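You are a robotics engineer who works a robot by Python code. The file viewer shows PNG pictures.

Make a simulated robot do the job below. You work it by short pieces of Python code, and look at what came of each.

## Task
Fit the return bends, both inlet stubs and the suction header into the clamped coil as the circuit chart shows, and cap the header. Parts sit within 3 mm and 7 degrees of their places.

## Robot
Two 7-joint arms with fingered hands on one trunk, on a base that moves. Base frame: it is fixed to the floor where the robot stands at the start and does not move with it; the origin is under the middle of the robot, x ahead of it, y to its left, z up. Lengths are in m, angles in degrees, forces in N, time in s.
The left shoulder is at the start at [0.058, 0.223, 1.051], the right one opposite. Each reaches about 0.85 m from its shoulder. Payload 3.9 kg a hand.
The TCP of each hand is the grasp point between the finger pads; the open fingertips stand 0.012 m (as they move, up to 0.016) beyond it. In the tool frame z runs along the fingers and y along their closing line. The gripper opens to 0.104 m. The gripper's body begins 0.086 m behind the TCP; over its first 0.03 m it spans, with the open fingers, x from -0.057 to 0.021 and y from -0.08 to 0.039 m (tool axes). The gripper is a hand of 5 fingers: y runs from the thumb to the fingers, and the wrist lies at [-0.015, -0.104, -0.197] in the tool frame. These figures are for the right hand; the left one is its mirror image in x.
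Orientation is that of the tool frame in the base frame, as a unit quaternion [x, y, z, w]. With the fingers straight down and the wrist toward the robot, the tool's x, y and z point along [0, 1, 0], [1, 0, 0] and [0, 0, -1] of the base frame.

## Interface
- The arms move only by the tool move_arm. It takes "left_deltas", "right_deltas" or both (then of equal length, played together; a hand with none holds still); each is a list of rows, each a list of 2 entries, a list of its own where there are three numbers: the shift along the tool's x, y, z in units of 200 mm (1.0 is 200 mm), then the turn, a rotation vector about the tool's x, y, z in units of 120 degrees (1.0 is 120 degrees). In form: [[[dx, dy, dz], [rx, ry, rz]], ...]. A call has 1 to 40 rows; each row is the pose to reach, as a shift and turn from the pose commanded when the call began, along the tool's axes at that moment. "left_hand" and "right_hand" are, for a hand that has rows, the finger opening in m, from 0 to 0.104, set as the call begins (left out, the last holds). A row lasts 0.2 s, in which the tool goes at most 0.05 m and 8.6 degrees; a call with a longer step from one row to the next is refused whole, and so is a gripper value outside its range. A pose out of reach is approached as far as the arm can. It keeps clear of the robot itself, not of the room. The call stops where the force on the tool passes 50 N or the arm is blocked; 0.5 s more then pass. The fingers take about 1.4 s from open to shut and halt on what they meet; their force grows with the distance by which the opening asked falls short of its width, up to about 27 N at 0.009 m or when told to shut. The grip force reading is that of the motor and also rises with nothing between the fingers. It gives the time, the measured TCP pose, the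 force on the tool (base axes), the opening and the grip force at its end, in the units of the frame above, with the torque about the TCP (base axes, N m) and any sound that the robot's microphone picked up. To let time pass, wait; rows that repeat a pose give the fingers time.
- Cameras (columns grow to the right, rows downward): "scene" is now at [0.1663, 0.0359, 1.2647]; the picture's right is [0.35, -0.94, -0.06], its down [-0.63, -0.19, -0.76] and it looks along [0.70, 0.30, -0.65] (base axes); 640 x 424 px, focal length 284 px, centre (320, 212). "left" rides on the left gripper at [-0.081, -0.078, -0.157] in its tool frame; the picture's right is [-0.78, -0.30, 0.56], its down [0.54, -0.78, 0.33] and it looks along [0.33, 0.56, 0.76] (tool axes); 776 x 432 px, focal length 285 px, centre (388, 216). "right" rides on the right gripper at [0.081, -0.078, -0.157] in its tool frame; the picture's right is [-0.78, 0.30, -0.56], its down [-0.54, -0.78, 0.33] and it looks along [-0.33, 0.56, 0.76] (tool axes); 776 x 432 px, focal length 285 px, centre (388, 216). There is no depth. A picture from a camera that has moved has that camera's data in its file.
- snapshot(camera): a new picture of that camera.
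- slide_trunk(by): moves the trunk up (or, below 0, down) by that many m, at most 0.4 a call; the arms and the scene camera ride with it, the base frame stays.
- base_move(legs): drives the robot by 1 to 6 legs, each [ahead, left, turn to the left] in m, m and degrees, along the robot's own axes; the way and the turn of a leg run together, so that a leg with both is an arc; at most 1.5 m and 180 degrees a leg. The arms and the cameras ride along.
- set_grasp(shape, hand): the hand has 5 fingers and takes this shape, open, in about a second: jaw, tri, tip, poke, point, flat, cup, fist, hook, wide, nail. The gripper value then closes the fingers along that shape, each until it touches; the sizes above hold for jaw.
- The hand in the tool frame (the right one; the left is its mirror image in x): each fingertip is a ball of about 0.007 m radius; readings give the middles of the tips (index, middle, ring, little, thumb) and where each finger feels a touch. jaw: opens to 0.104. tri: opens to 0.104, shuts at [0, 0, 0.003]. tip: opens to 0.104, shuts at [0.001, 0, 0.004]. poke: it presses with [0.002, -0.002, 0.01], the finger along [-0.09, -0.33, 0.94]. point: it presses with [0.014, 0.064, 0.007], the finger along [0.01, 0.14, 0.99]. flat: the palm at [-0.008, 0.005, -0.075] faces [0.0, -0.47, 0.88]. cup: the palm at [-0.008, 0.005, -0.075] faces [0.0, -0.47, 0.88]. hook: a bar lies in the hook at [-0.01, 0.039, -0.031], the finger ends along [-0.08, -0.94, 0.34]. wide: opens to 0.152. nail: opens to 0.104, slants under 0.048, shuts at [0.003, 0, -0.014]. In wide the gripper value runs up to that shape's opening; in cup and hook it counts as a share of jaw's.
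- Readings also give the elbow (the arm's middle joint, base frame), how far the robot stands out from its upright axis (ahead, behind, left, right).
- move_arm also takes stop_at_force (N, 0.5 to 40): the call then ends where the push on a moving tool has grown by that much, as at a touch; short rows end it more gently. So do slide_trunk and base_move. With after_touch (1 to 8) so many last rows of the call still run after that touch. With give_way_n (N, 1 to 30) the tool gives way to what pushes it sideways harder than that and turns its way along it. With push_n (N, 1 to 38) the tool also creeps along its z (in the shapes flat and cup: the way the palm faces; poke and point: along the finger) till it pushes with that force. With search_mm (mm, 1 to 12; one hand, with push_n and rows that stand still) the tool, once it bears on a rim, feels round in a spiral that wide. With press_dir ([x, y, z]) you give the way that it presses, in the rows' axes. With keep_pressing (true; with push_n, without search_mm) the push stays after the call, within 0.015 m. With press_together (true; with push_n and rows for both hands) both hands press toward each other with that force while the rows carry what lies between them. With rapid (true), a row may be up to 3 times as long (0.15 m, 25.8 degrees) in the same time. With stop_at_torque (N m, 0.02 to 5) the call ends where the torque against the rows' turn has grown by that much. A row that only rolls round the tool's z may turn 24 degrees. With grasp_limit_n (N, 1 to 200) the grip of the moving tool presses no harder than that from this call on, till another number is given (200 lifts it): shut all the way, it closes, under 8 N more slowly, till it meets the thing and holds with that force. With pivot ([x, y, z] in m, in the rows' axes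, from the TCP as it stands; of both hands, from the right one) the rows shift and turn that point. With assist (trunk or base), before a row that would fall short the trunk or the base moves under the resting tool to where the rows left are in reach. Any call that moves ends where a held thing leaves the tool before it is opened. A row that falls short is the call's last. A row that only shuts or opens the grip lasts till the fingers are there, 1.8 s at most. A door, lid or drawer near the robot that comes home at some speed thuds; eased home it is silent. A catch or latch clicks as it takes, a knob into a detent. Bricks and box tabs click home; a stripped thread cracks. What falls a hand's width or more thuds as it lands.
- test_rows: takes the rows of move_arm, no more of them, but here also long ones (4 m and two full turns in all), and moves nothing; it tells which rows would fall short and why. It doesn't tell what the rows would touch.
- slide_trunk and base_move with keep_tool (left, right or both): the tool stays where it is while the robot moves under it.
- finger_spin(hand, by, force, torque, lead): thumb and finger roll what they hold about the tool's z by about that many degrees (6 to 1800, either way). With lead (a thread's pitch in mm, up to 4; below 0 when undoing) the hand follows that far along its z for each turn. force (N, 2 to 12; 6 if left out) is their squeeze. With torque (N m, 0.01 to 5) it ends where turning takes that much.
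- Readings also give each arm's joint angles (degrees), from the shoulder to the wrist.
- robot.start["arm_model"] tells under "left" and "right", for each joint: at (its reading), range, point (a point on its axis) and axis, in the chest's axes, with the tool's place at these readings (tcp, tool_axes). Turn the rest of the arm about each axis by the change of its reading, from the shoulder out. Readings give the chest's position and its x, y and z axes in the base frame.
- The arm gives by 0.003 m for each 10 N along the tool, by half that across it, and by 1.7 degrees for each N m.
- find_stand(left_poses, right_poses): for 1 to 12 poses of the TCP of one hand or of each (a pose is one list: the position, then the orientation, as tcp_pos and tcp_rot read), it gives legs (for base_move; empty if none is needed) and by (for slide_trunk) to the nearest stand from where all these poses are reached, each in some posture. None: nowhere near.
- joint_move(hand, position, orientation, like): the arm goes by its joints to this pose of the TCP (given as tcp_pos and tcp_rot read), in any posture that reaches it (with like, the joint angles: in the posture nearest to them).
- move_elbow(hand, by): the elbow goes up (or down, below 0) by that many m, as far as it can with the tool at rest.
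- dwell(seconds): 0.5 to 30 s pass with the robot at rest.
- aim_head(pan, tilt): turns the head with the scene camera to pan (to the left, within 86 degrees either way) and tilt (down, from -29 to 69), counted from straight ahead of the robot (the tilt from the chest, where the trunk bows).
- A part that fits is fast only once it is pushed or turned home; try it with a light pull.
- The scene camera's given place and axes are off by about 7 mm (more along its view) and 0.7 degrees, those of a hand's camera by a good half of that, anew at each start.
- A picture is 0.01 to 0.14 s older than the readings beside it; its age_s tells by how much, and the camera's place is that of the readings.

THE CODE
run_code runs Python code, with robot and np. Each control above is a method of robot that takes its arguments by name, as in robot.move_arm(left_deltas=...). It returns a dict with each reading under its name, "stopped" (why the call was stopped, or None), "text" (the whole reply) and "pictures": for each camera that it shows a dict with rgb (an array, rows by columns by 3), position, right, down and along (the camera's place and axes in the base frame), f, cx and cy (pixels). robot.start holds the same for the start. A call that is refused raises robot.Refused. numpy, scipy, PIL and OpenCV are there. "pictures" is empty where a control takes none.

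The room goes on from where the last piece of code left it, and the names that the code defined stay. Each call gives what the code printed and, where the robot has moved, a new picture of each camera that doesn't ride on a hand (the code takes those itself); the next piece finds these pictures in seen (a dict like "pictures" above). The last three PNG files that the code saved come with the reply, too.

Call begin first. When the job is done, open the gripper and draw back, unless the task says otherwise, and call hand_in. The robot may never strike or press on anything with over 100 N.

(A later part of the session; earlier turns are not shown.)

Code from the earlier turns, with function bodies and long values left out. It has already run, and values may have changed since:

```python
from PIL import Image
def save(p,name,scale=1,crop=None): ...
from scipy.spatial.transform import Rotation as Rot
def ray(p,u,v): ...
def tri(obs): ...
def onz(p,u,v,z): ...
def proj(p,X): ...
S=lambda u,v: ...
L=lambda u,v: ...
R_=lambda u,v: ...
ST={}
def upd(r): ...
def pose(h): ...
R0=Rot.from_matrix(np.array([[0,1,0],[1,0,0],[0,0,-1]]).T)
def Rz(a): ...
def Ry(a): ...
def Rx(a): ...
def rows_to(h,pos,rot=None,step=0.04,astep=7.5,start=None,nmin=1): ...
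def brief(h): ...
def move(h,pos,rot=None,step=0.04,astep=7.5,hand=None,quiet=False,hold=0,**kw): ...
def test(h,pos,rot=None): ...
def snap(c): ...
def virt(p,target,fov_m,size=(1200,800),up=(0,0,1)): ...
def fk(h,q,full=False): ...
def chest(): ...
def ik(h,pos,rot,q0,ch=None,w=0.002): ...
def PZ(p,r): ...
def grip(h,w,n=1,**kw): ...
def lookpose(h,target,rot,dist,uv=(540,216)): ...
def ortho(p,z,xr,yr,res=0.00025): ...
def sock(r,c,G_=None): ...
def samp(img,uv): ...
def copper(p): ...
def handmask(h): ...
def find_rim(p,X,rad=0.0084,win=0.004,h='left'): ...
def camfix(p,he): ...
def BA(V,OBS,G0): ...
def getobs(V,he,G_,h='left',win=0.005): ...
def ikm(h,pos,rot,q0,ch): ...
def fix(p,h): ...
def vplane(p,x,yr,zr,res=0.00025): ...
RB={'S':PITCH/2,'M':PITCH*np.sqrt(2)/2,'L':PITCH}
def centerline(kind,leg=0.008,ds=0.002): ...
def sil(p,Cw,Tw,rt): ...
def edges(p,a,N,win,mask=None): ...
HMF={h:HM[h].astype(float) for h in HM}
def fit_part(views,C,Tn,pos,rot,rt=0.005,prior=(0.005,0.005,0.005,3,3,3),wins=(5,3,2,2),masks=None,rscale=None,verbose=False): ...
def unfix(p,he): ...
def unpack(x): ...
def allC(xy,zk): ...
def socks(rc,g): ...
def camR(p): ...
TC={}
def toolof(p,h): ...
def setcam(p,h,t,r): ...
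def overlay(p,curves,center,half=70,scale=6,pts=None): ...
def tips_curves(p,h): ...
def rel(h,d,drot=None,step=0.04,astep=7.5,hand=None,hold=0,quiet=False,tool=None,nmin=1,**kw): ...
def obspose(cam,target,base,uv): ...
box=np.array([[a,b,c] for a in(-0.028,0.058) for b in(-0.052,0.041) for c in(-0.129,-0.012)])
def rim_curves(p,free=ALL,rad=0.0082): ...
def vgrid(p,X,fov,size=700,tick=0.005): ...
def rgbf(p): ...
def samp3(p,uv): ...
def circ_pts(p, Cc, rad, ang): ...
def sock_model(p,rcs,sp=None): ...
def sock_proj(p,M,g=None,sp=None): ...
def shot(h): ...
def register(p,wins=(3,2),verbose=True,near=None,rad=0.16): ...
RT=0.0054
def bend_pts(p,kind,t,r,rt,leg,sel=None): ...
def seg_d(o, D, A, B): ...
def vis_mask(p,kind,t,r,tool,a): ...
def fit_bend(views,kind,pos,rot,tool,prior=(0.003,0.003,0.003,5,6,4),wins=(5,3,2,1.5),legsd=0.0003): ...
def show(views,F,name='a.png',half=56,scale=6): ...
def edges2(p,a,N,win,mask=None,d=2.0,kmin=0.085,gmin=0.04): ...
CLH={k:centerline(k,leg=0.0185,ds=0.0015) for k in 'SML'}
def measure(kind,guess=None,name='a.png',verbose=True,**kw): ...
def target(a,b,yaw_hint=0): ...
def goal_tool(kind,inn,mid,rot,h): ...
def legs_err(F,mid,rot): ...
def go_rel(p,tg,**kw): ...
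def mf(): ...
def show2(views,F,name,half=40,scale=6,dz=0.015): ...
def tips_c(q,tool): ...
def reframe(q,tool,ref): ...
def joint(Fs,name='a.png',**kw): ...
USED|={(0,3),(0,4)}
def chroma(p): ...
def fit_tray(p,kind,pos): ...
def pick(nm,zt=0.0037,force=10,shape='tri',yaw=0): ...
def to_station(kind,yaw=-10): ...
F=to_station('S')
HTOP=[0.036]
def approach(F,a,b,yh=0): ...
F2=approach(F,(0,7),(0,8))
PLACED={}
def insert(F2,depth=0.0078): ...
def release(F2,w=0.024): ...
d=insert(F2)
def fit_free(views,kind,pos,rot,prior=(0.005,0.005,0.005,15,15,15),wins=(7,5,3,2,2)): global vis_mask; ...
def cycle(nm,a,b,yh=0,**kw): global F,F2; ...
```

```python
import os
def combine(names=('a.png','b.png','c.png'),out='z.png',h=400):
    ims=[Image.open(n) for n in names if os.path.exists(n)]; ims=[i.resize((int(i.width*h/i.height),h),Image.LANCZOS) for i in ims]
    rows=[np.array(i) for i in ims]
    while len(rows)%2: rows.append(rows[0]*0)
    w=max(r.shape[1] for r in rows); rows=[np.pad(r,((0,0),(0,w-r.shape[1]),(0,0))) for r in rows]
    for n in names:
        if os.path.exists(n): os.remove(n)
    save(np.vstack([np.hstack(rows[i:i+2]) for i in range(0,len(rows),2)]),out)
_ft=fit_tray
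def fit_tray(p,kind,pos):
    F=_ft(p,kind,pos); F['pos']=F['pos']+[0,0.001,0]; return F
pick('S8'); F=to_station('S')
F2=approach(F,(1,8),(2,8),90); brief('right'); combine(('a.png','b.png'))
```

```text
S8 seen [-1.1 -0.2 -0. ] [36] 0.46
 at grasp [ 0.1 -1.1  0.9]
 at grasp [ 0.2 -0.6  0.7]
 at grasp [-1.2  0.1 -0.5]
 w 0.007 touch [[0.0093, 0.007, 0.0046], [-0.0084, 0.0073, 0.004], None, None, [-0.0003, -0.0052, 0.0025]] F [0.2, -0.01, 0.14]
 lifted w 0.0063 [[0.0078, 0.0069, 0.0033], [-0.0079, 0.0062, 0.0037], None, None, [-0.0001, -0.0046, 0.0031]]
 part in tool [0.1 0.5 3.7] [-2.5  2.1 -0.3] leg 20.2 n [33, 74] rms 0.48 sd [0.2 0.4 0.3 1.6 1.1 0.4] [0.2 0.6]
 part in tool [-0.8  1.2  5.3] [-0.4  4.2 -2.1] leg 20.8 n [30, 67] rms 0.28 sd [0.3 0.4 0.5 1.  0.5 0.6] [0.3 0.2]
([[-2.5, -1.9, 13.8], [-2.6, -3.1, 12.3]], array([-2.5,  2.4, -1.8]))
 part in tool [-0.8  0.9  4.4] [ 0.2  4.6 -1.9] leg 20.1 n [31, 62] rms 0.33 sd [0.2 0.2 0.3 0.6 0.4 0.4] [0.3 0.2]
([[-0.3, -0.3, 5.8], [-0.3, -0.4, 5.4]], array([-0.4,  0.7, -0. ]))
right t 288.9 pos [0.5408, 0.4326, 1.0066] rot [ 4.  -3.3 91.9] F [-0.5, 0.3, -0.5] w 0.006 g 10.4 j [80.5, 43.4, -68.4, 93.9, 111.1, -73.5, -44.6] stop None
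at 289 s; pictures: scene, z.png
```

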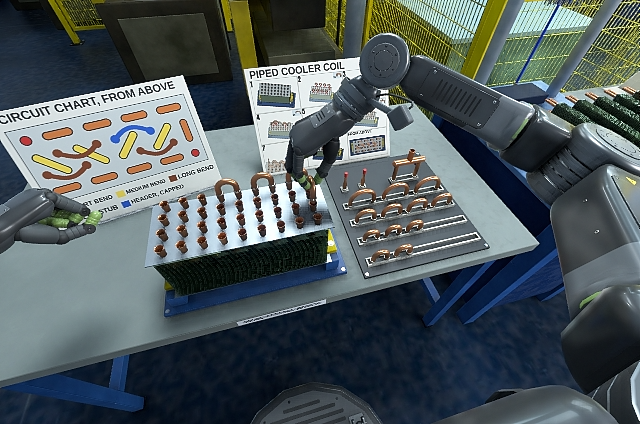

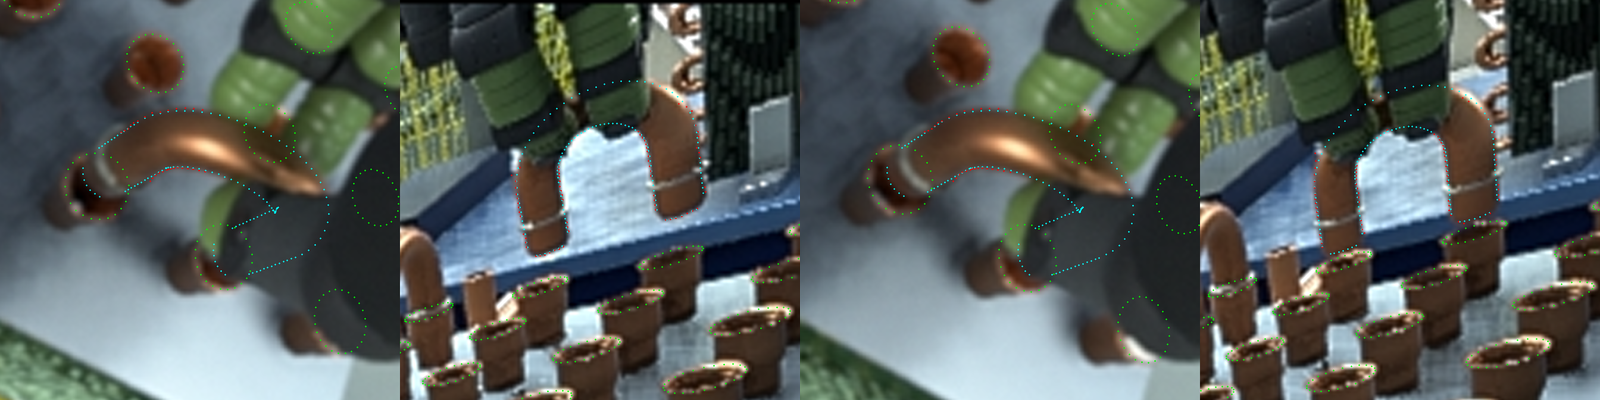

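```python
d=insert(F2); assert d<-0.0055
release(F2); os.rename('c.png','d.png')
rel('right',[0,0,0.05],quiet=True); move('right',[0.54,0.40,1.08],R0,quiet=True)
cycle('S7',(0,1),(0,2)); combine(('d.png','a.png','b.png','c.png'))
```

```text
leg ends at -7.5 F [-0.26, 0.34, -0.13] [-0.31, -0.22, -0.47] None [[0.0094, 0.0069, 0.004], [-0.0082, 0.0062, 0.0039], None, None, [0.0001, -0.0049, 0.0029]]
 SEAT [ 0.2  0.2 -0.1] [ 0.1  0.9 -0.2] [37, 88] [0.3 0.2 0.1 0.7 0.8 0.5]
S7 seen [-1.2  0.8  0. ] [40] 0.56
 at grasp [1.1 0.5 0.1]
 w 0.0081 touch [[0.0074, 0.0059, 0.005], [-0.0095, 0.006, 0.0029], None, None, [0.0002, -0.005, 0.0034]] F [0.09, 0.02, 0.17]
 lifted w 0.008 [[0.0068, 0.0063, 0.005], [-0.0091, 0.0061, 0.0031], None, None, [-0.0003, -0.0056, 0.0025]]
 part in tool [-2.3 -0.1  3.6] [-4.9  6.3  1.3] leg 21.6 n [31, 73] rms 0.45 sd [0.2 0.3 0.3 0.6 0.6 0.3] [0.1 0.5]
 part in tool [-2.6  0.1  3.8] [-3.7  6.1  0.2] leg 20.8 n [33, 75] rms 0.23 sd [0.2 0.2 0.3 0.5 0.6 0.3] [0.2 0.3]
([[0.4, -0.4, 15.5], [-0.3, -0.4, 14.7]], array([ 1.4, -0.1, -1.2]))
 part in tool [-2.6  0.1  3.8] [-3.8  6.   0. ] leg 20.0 n [33, 55] rms 0.21 sd [0.2 0.2 0.3 0.4 0.5 0.3] [0.3 0.3]
([[0.3, -0.5, 4.8], [0.0, -0.5, 4.7]], array([ 0. , -0.2, -0.4]))
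 leg ends at -6.6 F [-0.29, 0.22, 0.7] [0.17, 0.15, -0.09] None [[0.0087, 0.0062, 0.0044], [-0.0092, 0.0061, 0.0031], None, None, [-0.0006, -0.0057, 0.0018]]
 SEAT [-0.4  0.2  0.3] [ 0.4  0.1 -0.5] [35, 91] [0.2 0.4 0.2 1.4 0.8 0.3]
at 325 s; pictures: scene, z.png
```

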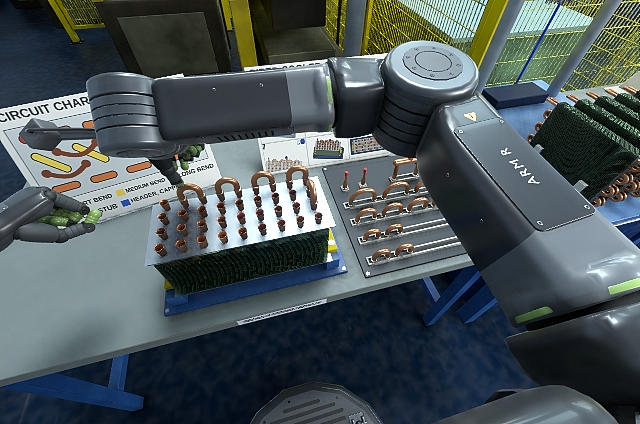

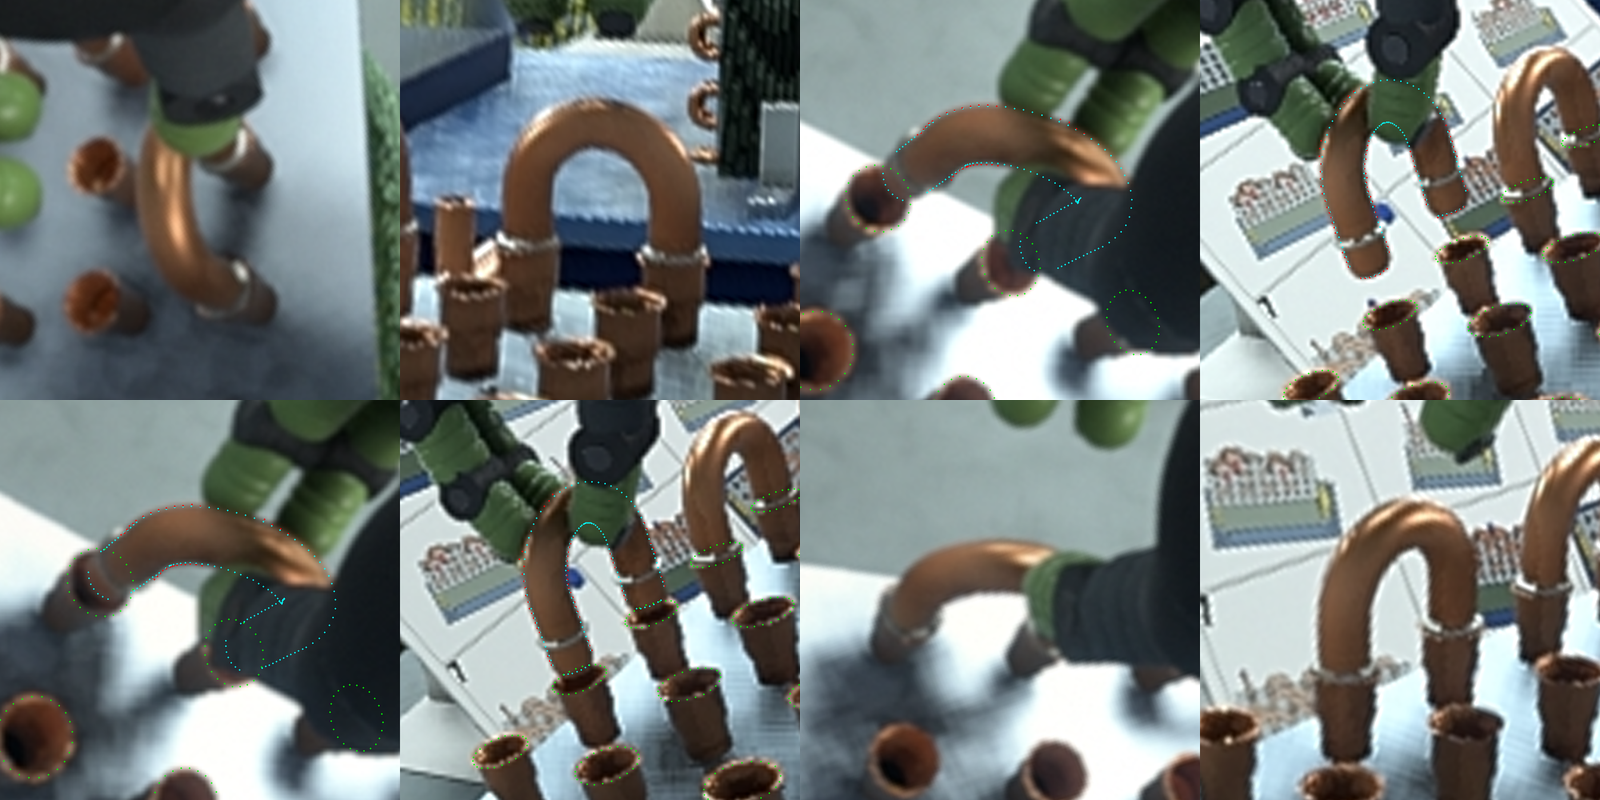

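```python
rel('right',[0,0,0.05],quiet=True); move('right',[0.54,0.45,1.085],R0,quiet=True)
pl=shot('left'); t,r=pl['read']; cam=t+r.apply(TC['left'][0])
hz=np.cross([0,0,1],np.array([0.54,0.65,1.05])-cam); hz/=np.linalg.norm(hz)
r2=Rot.from_rotvec(-hz*np.radians(8))*r; t2=cam+[0,0,0.012]-r2.apply(TC['left'][0]); print(t,t2,test('left',t2,r2))
move('left',t2,r2); pl=register(shot('left')); print(pl['position'],proj(pl,np.array([[0.54,0.65,1.11],[0.54,0.65,1.07],sock(3,8),sock(0,8)+[0,0,0.05],sock(3,0)])))
def to_station(kind,yaw=-10):
    t,r=pose('right'); zs=0.9595+HTOP[0]+0.04+RB[kind]+0.024
    r=move('right',[min(t[0],0.56),min(t[1],0.25),zs+0.005],R0,step=0.03,quiet=True); assert not r['stopped']
    r=move('right',[0.54,0.65,zs],Rz(yaw)*R0,step=0.035,quiet=True,hold=1); assert not r['stopped']
    return measure(kind,verbose=False,prior=(0.002,0.002,0.002,4,5,4),name='d.png')
cycle('S6',(3,6),(3,7)); combine(('d.png','a.png','b.png','c.png'))
```

```text
[0.547  0.8085 0.9822] [0.5544 0.7971 1.013 ] left hand would fall short: row 1 (row 1: joint 1, 5 at its end (1 is at the shoulder); short by 0.032 m and 8.0 degrees; another posture of the arm reaches the last pose; with assist the robot looks for a place from which the rows are in reach)
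left fingertips at the last pose, as now bent (base frame): [[0.527, 0.827, 1.055], [0.537, 0.839, 1.049], [0.543, 0.854, 1.047], [0.55, 0.865, 1.047], [0.546, 0.786, 1.045]]
left t 329.4 pos [0.5465, 0.8058, 0.9855] rot [-23.8 -26.  -36.6] F [0.3, -0.2, 0.6] w 0.0 g 0.0 j [-65.8, 98.6, 51.4, 111.1, 163.1, -17.1, -68.0] stop None
 reg left 591 [ 1.  -1.4  1.5] [ 0.23  0.13 -0.11] bias 0.21 rms 0.51
[0.4006 0.8613 1.0894] [[482.397  -21.0606]
 [498.6629  42.4628]
 [684.5414  64.8951]
 [567.6506  50.4213]
 [557.7755 226.5257]]
S6 seen [-0.8 -0.  -0. ] [39] 0.46
 at grasp [-0.1  1.5 -1.3]
 at grasp [ 0.8  0.2 -0.1]
 w 0.0085 touch [[0.0085, 0.0033, 0.0051], [-0.0082, 0.0029, 0.0038], None, None, [0.0003, -0.0092, 0.0026]] F [-0.04, -0.08, 0.38]
 lifted w 0.0076 [[0.0091, 0.0029, 0.0048], [-0.0092, 0.0027, 0.0034], None, None, [0.0004, -0.0081, 0.0025]]
 part in tool [-0.7 -2.3  4.6] [1.5 3.5 0.2] leg 20.7 n [32, 91] rms 0.39 sd [0.1 0.2 0.2 0.4 0.5 0.2] [0.2 0.5]
 part in tool [-0.3 -1.7  6.4] [-2.4  1.5 -0.6] leg 20.3 n [20, 30] rms 0.4 sd [0.3 0.3 0.4 0.7 0.7 0.4] [0.3 0.3]
([[2.7, -1.7, 15.3], [2.3, -1.7, 17.6]], array([-3.8, -1.9, -0.6]))
 part in tool [-0.2 -1.7  5.7] [-2.3  1.5 -0.9] leg 20.0 n [22, 25] rms 0.28 sd [0.1 0.2 0.4 0.5 0.4 0.6] [0.2 0.6]
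([[0.3, 0.8, 4.4], [-0.1, 0.8, 4.3]], array([ 0.1,  0. , -0.6]))
 leg ends at -7.5 F [0.04, -0.46, 0.15] [0.43, -0.02, 0.04] None [[0.0074, 0.0038, 0.0036], [-0.0091, 0.0034, 0.0038], None, None, [0.0001, -0.0089, 0.0033]]
 SEAT [ 0.2  0.3 -0.2] [-0.6 -0.2 -0.3] [38, 30] [0.1 0.5 0.3 1.6 0.8 0.6]
at 359 s; pictures: scene, z.png
```

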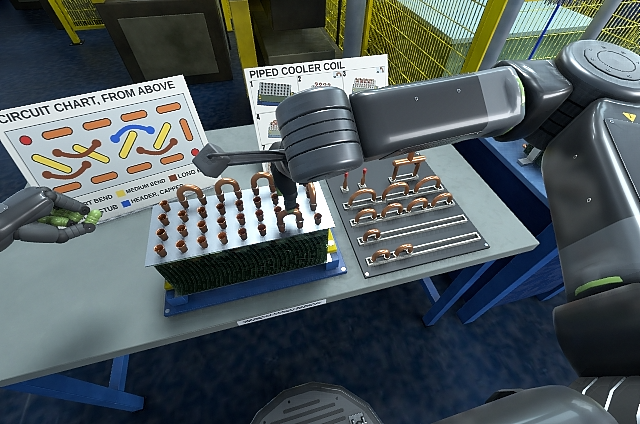

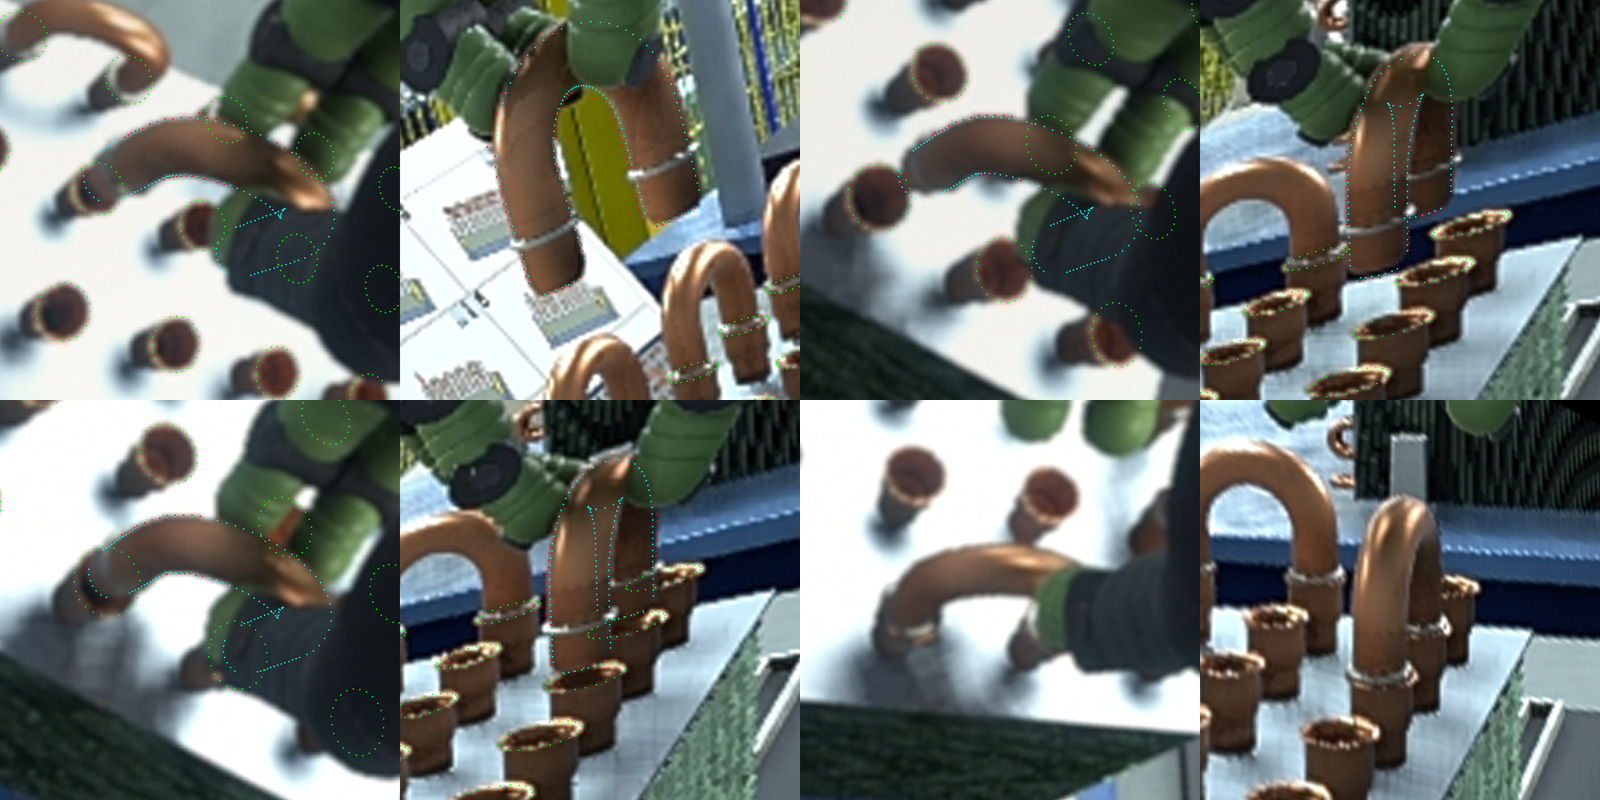

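```python
cycle('S1',(3,4),(3,5)); combine(('d.png','a.png','b.png','c.png'),h=330)
```

```text
S1 seen [-0.1 -0.1  0. ] [36] 0.49
 at grasp [-0.7 -0.4  2.2]
 at grasp [ 0.1  0.1 -1.4]
 at grasp [-0.6 -0.1 -0.5]
 w 0.0068 touch [[0.0088, 0.0067, 0.0032], [-0.0081, 0.0057, 0.0047], None, None, [0.0003, -0.0045, 0.0036]] F [-0.07, -0.05, 0.13]
 lifted w 0.0061 [[0.0095, 0.007, 0.0035], [-0.0088, 0.0059, 0.0034], None, None, [-0.0005, -0.0055, 0.0036]]
 part in tool [-0.7  1.   4.2] [ 2.6  7.3 -1. ] leg 21.1 n [31, 79] rms 0.47 sd [0.2 0.3 0.2 0.5 0.6 0.3] [0.2 0.4]
 part in tool [-0.8  1.   4.5] [ 0.8  6.6 -1.2] leg 20.2 n [21, 34] rms 0.4 sd [0.3 0.2 0.3 0.5 0.6 1. ] [0.1 0.3]
([[2.3, -0.5, 15.4], [2.2, -0.5, 16.6]], array([-2. , -0.7, -0.2]))
 part in tool [-0.6  0.7  4.6] [ 0.8  5.4 -1.3] leg 19.8 n [27, 11] rms 0.49 sd [0.3 0.3 0.3 0.5 0.7 0.6] [0.2 0.9]
([[0.8, 0.2, 4.9], [1.0, 0.2, 4.9]], array([-0. , -0.9,  0.2]))
 part in tool [-0.7  0.7  4.5] [ 0.8  4.9 -1.1] leg 19.8 n [26, 6] rms 0.41 sd [0.3 0.3 0.3 0.5 0.8 0.6] [0.3 0.6]
([[0.2, -0.5, 5.0], [0.5, -0.5, 5.0]], array([-0. , -1.6,  0.4]))
 leg ends at -7.2 F [-0.33, -0.28, -0.33] [0.02, 0.11, -0.2] None [[0.0091, 0.0065, 0.0044], [-0.0077, 0.0061, 0.0041], None, None, [-0.0003, -0.0057, 0.0036]]
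 SEAT [ 0.5  0.7 -0.7] [-0.8  1.7  2. ] [38, 9] [0.5 0.5 0.9 1.7 1.7 0.7]
at 389 s; pictures: scene, z.png
```

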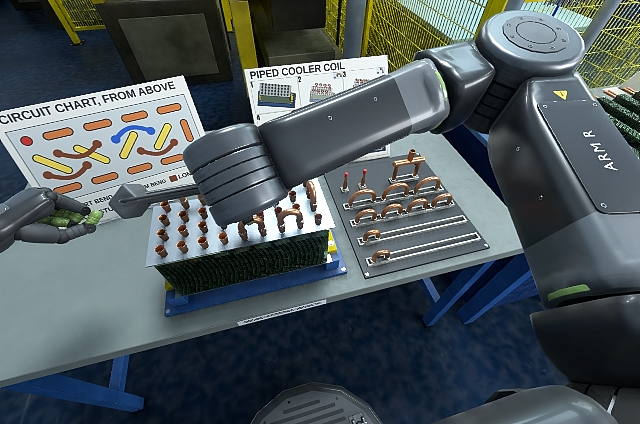

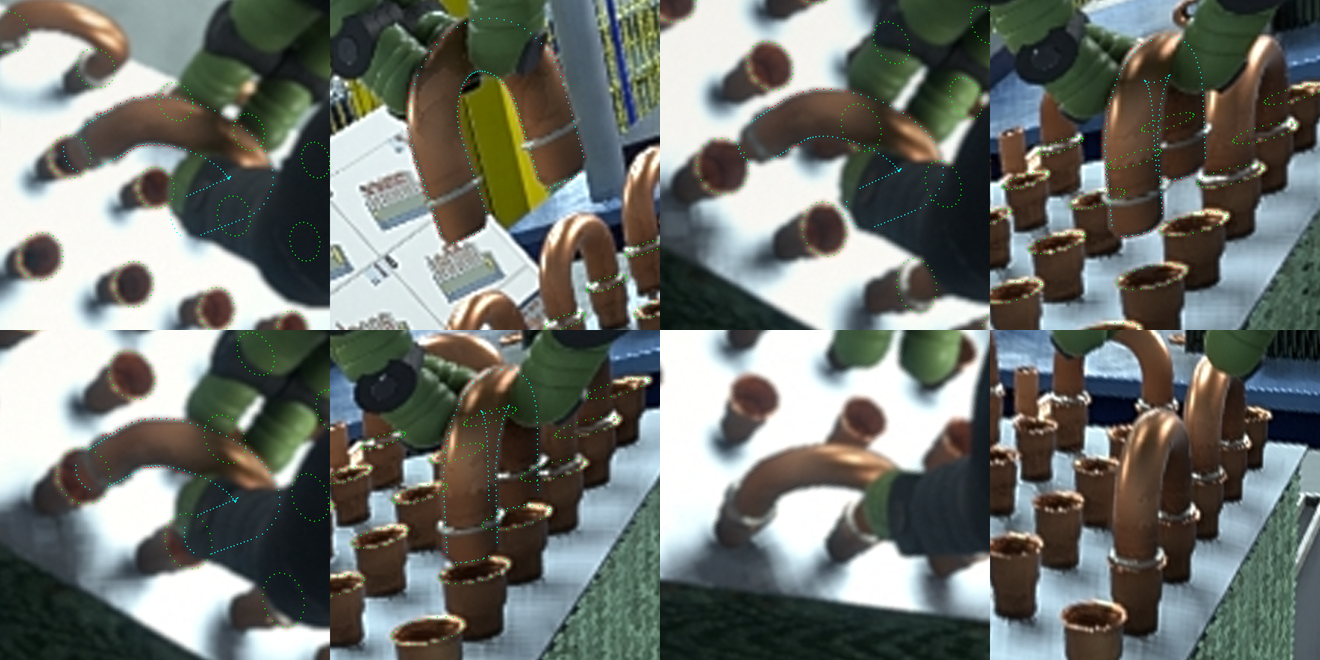

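```python
def to_station(kind,yaws=(-10,70),pos=(0.54,0.65)):
    t,r=pose('right'); zs=0.9595+HTOP[0]+0.036+RB[kind]+0.024
    r=move('right',[min(t[0],0.56),min(t[1],0.25),zs+0.005],R0,step=0.03,quiet=True); assert not r['stopped']
    Fs=[]
    for yaw in yaws:
        r=move('right',[*pos,zs],Rz(yaw)*R0,step=0.035,quiet=True,hold=1); assert not r['stopped']
        Fs.append(measure(kind,Fs[0]['in'] if Fs else None,verbose=False,prior=(0.002,0.002,0.002,4,5,4),name=None))
    FJ=joint(Fs,name=None)
    vs=[Fs[0]['views'][1],Fs[1]['views'][1]]; ims=[]
    for f in Fs:
        q=f['views'][1]; t,r=f['views'][0]['tool']; c=t+r.apply(FJ['in'][0])
        ims.append(overlay(q,[(bend_pts(q,kind,c,r*FJ['in'][1],RT,0.020)[0],(0,255,255))],c-[0,0,RB[kind]/2+0.012],half=int(40+600*RB[kind])))
    save(np.hstack(ims),'d.png')
    return FJ
def approach(F,a,b,yh=0):
    kind=F['kind']; mid,rot=target(a,b,yh); inn=F['in']
    tg=goal_tool(kind,inn,mid,rot,HTOP[0]+0.018); s=test('right',*tg).split('\n')[0]; assert 'every' in s,s
    r=go_rel(F['views'][0],tg,step=0.03,quiet=True); assert not r['stopped']
    p=register(shot('right'),verbose=False)
    r=go_rel(p,goal_tool(kind,inn,mid,rot,HTOP[0]+0.004),step=0.008,quiet=True,hold=1); assert not r['stopped']
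    p=register(shot('right'),verbose=False)
    r=go_rel(p,goal_tool(kind,inn,mid,rot,0.016),step=0.006,quiet=True,hold=1,stop_at_force=3); assert not r['stopped']
    pr=(0.0004,0.0004,0.0005,0.5,0.7,0.6)
    F1=measure(kind,inn,verbose=False,prior=pr,wins=(2.5,2,1.5)); print(legs_err(F1,mid,rot))
    r=go_rel(F1['views'][0],goal_tool(kind,F1['in'],mid,rot,0.005),step=0.004,hold=1,quiet=True,stop_at_force=3); assert not r['stopped']
    for k in range(3):
        F2=measure(kind,F1['in'],name='b.png',verbose=False,prior=tuple(np.array(pr)*0.5),wins=(2,1.5)); e=legs_err(F2,mid,rot); print(e)
        m=np.mean(e[0],0)
        if np.abs(np.array(e[0])[:,:2]).max()<1.0 or k==2: break
        rel('right',[-0.0007*m[0],-0.0007*m[1],0],quiet=True,hold=1)
    F2['tgt']=(a,b,mid,rot); F2['err']=np.array(e[0])
    return F2
cycle('S0',(3,2),(3,3)); combine(('d.png','a.png','b.png','c.png'),h=330)
```

```text
S0 seen [ 0.4 -0.2  0. ] [34] 0.55
 at grasp [-0.7  0.5  1.5]
 at grasp [ 1.4  0.7 -0.8]
 at grasp [-1.2  0.9  0. ]
 w 0.0078 touch [[0.0092, 0.0068, 0.0036], [-0.009, 0.0057, 0.0035], None, None, [0.0009, -0.0058, 0.0033]] F [-0.09, 0.02, 0.28]
 lifted w 0.0078 [[0.0091, 0.0051, 0.0034], [-0.0095, 0.0057, 0.0039], None, None, [-0.0002, -0.0064, 0.003]]
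 part in tool [-1.   1.   4.4] [0.9 4.  0.2] leg 21.0 n [31, 85] rms 0.35 sd [0.2 0.3 0.2 0.4 0.5 0.3] [0.3 0.5]
 part in tool [-1.2  0.6  3.8] [ 0.7  2.9 -1.4] leg 21.0 n [29, 75] rms 0.43 sd [0.2 0.2 0.2 0.5 0.5 0.3] [0.3 0.5]
 JOINT in tool [-1.   0.7  4.2] [ 0.4  2.9 -0.6] leg 21.0 n [32, 88, 28, 75] rms 0.47 sd [0.1 0.1 0.1 0.3 0.3 0.2]
 part in tool [-1.   0.5  4.4] [0.7 2.6 0.2] leg 20.4 n [28, 23] rms 0.53 sd [0.2 0.2 0.3 0.4 0.6 0.8] [0.4 0.8]
([[0.5, -0.3, 16.4], [1.0, -0.2, 16.0]], array([ 0.7, -0.2,  0.8]))
 part in tool [-0.8  0.6  3.9] [ 0.8  3.8 -0. ] leg 20.0 n [28, 20] rms 0.48 sd [0.2 0.2 0.4 0.2 0.5 0.4] [0.1 0.4]
([[-1.1, 0.7, 4.9], [-1.1, 0.7, 4.9]], array([-0. ,  1.1,  0. ]))
 part in tool [-0.9  0.6  4.1] [ 0.7  3.7 -0.4] leg 20.0 n [28, 28] rms 0.41 sd [0.2 0.2 0.3 0.2 0.4 0.4] [0.2 0.4]
([[0.4, 0.6, 4.6], [0.2, 0.6, 4.7]], array([-0. ,  1. , -0.3]))
 leg ends at -7.0 F [-0.01, 0.24, -0.15] [-0.68, -0.51, 0.11] None [[0.0078, 0.0061, 0.0038], [-0.0076, 0.006, 0.0043], None, None, [0.0005, -0.0058, 0.0032]]
 SEAT [ 0.1 -0.2 -0.1] [-0.6 -1.4  0.5] [38, 18] [0.2 0.5 0.5 1.5 0.8 0.5]
at 425 s; pictures: scene, z.png
```

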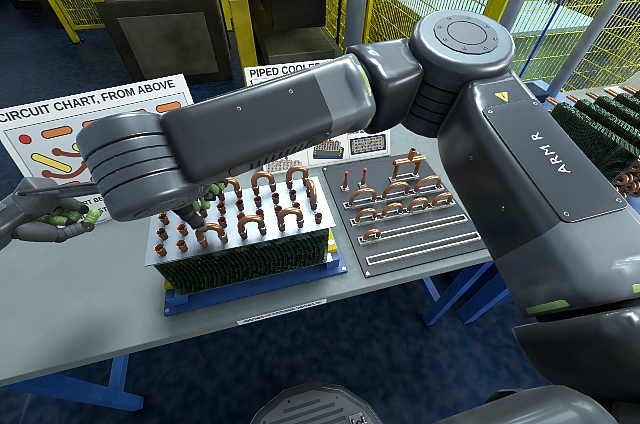

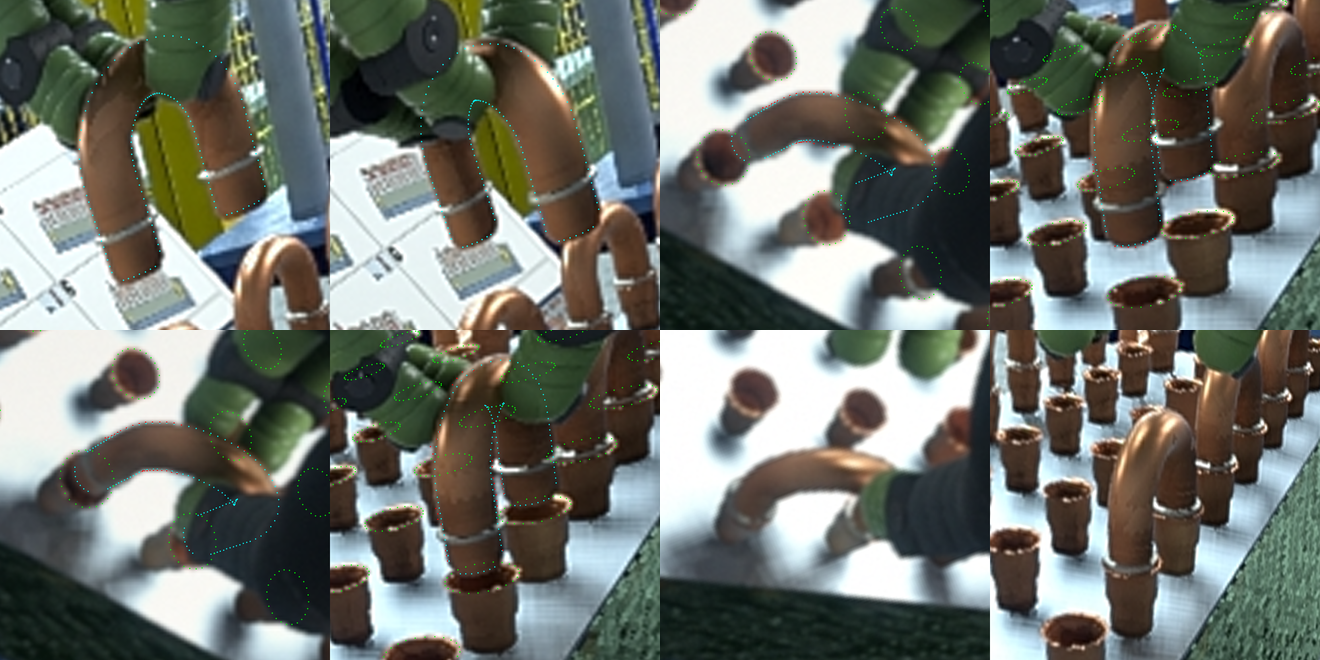

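```python
LEG={k:0.021 for k in 'SML'}
_ins=insert
def insert(F2,depth=0.0086): return _ins(F2,depth)
inn0=(np.array([0,0,0.004]),R0.inv()*Ry(4))
q0=np.array(ST['right_joint angles'])
for k,a,b,yh in [('S',(3,0),(3,1),0),('M',(1,0),(2,1),-45),('M',(1,0),(2,1),135),('M',(1,2),(2,3),-45),('M',(1,2),(2,3),135),('M',(2,4),(1,5),45),('M',(2,6),(1,7),45),('L',(2,0),(2,2),0)]:
    m_,r_=target(a,b,yh); t,r=goal_tool(k,inn0,m_,r_,0.0)
    q,e,m=ikm('right',t,r,q0,chest()); print(k,a,b,yh,np.round(q),round(e,1),round(m),test('right',t,r).split('\n')[0][:110])
```

```text
S (3, 0) (3, 1) 0 [ 110.   -9. -101.   96.   66.  -86.  108.] 0.0 14 every row is in reach
M (1, 0) (2, 1) -45 [  97.  -23.  -90.   61.   61. -114.  121.] 3.0 0 every row is in reach
M (1, 0) (2, 1) 135 [ 94. -14. -85.  33. 128. -92. -86.] 0.0 9 every row is in reach
M (1, 2) (2, 3) -45 [ 118.  -15. -113.   78.   91.  -95.  131.] 0.0 8 every row is in reach
M (1, 2) (2, 3) 135 [ 94.   1. -87.  52. 131. -89. -84.] 0.0 24 every row is in reach
M (2, 4) (1, 5) 45 [ 95.  31. -87. 110.  68. -60.  41.] 0.0 34 every row is in reach
M (2, 6) (1, 7) 45 [ 81.  41. -70. 114.  68. -68.  28.] 0.0 30 every row is in reach
L (2, 0) (2, 2) 0 [ 113.   -5. -102.   93.   69.  -82.  102.] 0.0 18 every row is in reach
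at 425 s; pictures: scene
```

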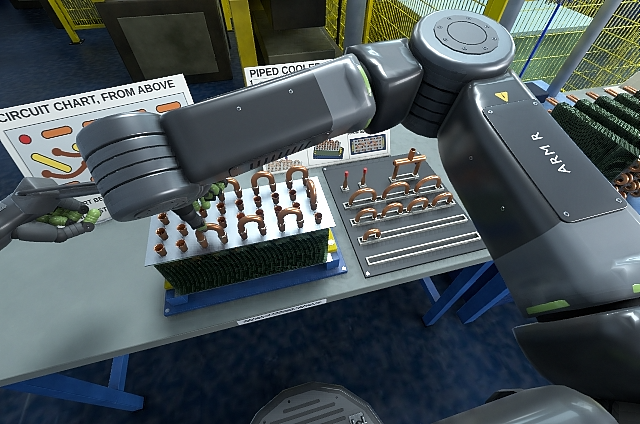

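```python
cycle('S5',(3,0),(3,1)); combine(('d.png','a.png','b.png','c.png'),h=330)
rel('right',[0,0,0.05],quiet=True); move('right',[0.54,0.35,1.09],R0,quiet=True)
```

```text
S5 seen [-0.7  0.5  0. ] [29] 0.48
 at grasp [-1.  -1.5 -0.4]
 at grasp [0.7 1.  0.3]
 w 0.0081 touch [[0.0074, 0.0074, 0.0035], [-0.0081, 0.007, 0.004], None, None, [-0.0003, -0.0053, 0.0025]] F [0.14, -0.26, 0.02]
 lifted w 0.0081 [[0.0084, 0.0062, 0.0039], [-0.0077, 0.0068, 0.0036], None, None, [0.0001, -0.0049, 0.0031]]
 part in tool [-0.2  2.   4.8] [ 0.4  5.6 -0.6] leg 21.0 n [34, 85] rms 0.38 sd [0.2 0.3 0.2 0.4 0.5 0.3] [0.3 0.5]
 part in tool [-0.5  1.5  4. ] [-0.4  3.7 -2.3] leg 21.0 n [29, 79] rms 0.42 sd [0.2 0.2 0.2 0.4 0.4 0.2] [0.2 0.6]
 JOINT in tool [-0.2  1.6  4.3] [-0.7  3.5 -1.5] leg 21.1 n [33, 86, 30, 79] rms 0.51 sd [0.1 0.1 0.1 0.3 0.3 0.2]
 part in tool [-0.9  1.5  3.8] [-0.8  4.3 -0.9] leg 20.9 n [27, 39] rms 0.45 sd [0.2 0.2 0.3 0.4 0.5 0.3] [0.3 0.3]
([[-0.3, -0.6, 16.6], [0.2, -0.6, 16.5]], array([0.1, 0.6, 0.8]))
 part in tool [-0.6  1.5  3.7] [-0.8  4.9 -0.9] leg 21.0 n [29, 18] rms 0.46 sd [0.1 0.2 0.2 0.2 0.4 0.3] [0.2 0.5]
([[1.2, -0.1, 4.3], [1.1, -0.1, 4.4]], array([-0.2,  0.9, -0.2]))
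 part in tool [-0.1  1.5  3.5] [-0.8  6.2 -1. ] leg 21.0 n [27, 19] rms 0.32 sd [0.2 0.2 0.3 0.3 0.6 0.3] [0.2 0.7]
([[-1.1, 1.1, 4.5], [-1.3, 1.1, 4.6]], array([-0.1,  2.2, -0.3]))
 part in tool [-0.2  1.4  3.1] [-0.8  5.9 -1.1] leg 21.0 n [26, 21] rms 0.31 sd [0.2 0.2 0.3 0.3 0.5 0.3] [0.2 0.5]
([[-0.6, 0.2, 4.5], [-0.8, 0.2, 4.6]], array([-0.1,  2. , -0.4]))
 leg ends at -8.6 F [0.26, -0.46, 0.4] [0.34, -0.33, 0.17] None [[0.008, 0.0067, 0.0037], [-0.0082, 0.0072, 0.0045], None, None, [0.0007, -0.005, 0.0025]]
 SEAT [ 0.2 -0.6 -1.2] [-0.6  0.6 -0.7] [36, 38] [0.3 0.5 0.6 1.5 0.9 0.4]
at 463 s; pictures: scene, z.png
```

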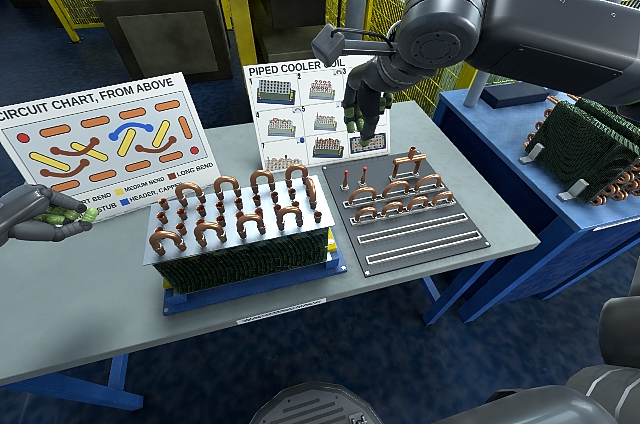

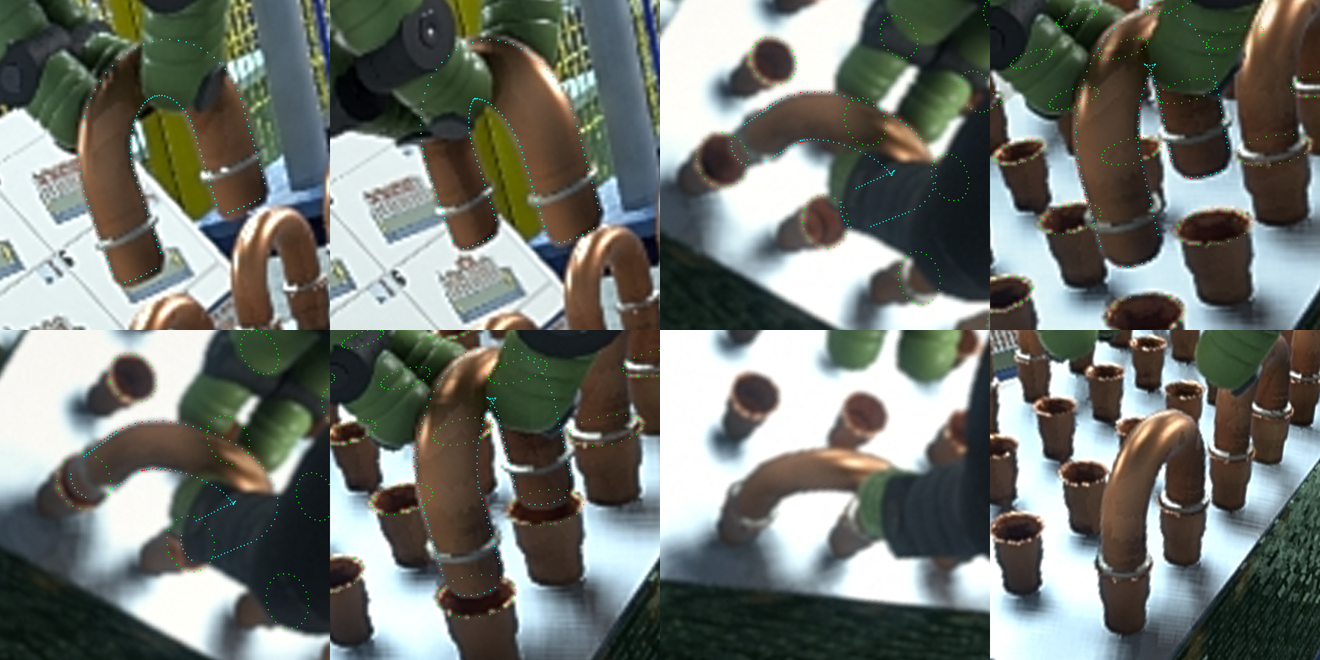

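```python
t,r=pose('left')
move('left',t+[0,0.13,0.12],r)
tO,rO=obspose(np.array([0.395,0.865,1.09]),[0.54,0.65,1.07],r,(505,80))
print(tO,(rO*R0.inv()).as_rotvec(degrees=True)); B=tO+rO.apply(box); print(B.min(0),B.max(0))
for q0 in ([-60,98,51,111,-16,17,110],[-50,98,51,111,60,17,30],[20,60,-20,111,0,20,0]):
    q,e,m=ikm('left',tO,rO,np.array(q0,float),chest()); c_,C_=chest(); print(np.round(q),e,m,c_+C_@fk('left',q,True)[2][3])
```

```text
left t 464.9 pos [0.5455, 0.9372, 1.1077] rot [-23.8 -26.1 -36.6] F [0.1, 0.6, -0.3] w 0.0 g 0.0 j [-44.7, 91.2, 53.7, 92.5, 148.0, -50.1, -48.5] stop None
[0.5477 0.8007 0.9964] [-27.1752 -30.3976 -36.4614]
[0.4533 0.7701 0.9603] [0.6102 0.9365 1.1265]
[-44. 105.  22. 111.  34.  21.  65.] 0.0410131258134857 22.3236391166906 [0.1792 1.0785 1.2202]
[-41. 107.  17. 111.  41.  23.  60.] 0.008386791011898567 25.236343098820363 [0.1847 1.075  1.232 ]
[ 40.  81. -49. 111. -31.  20. 122.] 0.0019008787403880028 33.34110674861573 [0.1496 1.0856 1.1277]
at 465 s; pictures: scene
```

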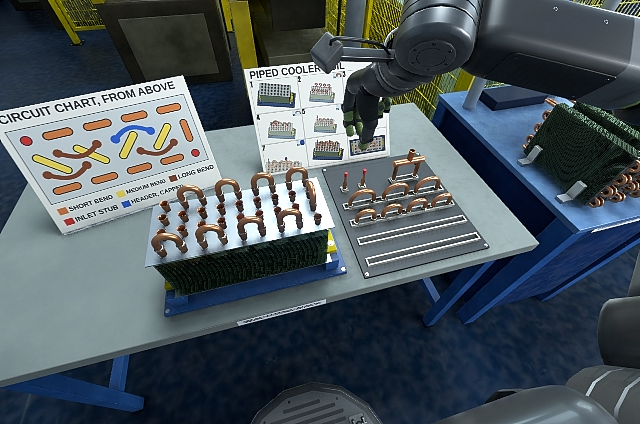

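```python
tF=tO+[-0.02,0.15,0.14]
q,e,m=ikm('left',tF,rO,np.array([-20,100,17,100,0,40,100.]),chest()); print(np.round(q),e,m)
r=upd(robot.joint_move(hand='left',position=list(map(float,tF)),orientation=list(map(float,rO.as_quat())),like=list(map(float,q)))); brief('left')
print(test('left',tO,rO).split('\n')[0])
move('left',tO+[0,0.03,0.03],rO); move('left',tO,rO,step=0.015); print(ST['left_elbow'])
pl=register(shot('left')); pl=register(pl); print(pl['position'])
im=pl['rgb'].copy()
save(overlay(pl,rim_curves(pl,rad=0.0076),sock(1.5,2.5)+[0,0,0.03],half=150,scale=3),'a.png')
```

```text
[ 15. 103. -17.  92.  -3.  50. 112.] 0.006203517541919634 44.16429576077138
left t 468.9 pos [0.528, 0.9502, 1.1351] rot [-27.3 -30.5 -36.3] F [-0.5, 0.5, 0.0] w 0.0 g 0.1 j [15.2, 103.6, -17.7, 92.1, -2.1, 49.1, 111.2] stop None
every row is in reach
left t 470.7 pos [0.5481, 0.8323, 1.0276] rot [-27.2 -30.6 -36.4] F [-0.1, -0.4, -0.3] w 0.0 g 0.1 j [-34.9, 98.7, 21.4, 108.3, 4.7, 23.7, 94.8] stop None
left t 471.8 pos [0.5474, 0.7996, 0.9956] rot [-27.4 -30.4 -36.8] F [0.1, -0.1, -0.1] w 0.0 g 0.0 j [-53.6, 101.0, 34.7, 111.0, 19.6, 18.7, 77.5] stop None
[0.171, 1.0835, 1.1982]
 reg left 437 [ 1.6 -2.3  0.7] [ 0.28  0.1  -0.07] bias 0.22 rms 0.53
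 reg left 438 [-0.   0.   0.1] [ 0.01  0.02 -0.  ] bias 0.23 rms 0.52
[0.3964 0.8617 1.0849]
at 472 s; pictures: scene, a.png
```

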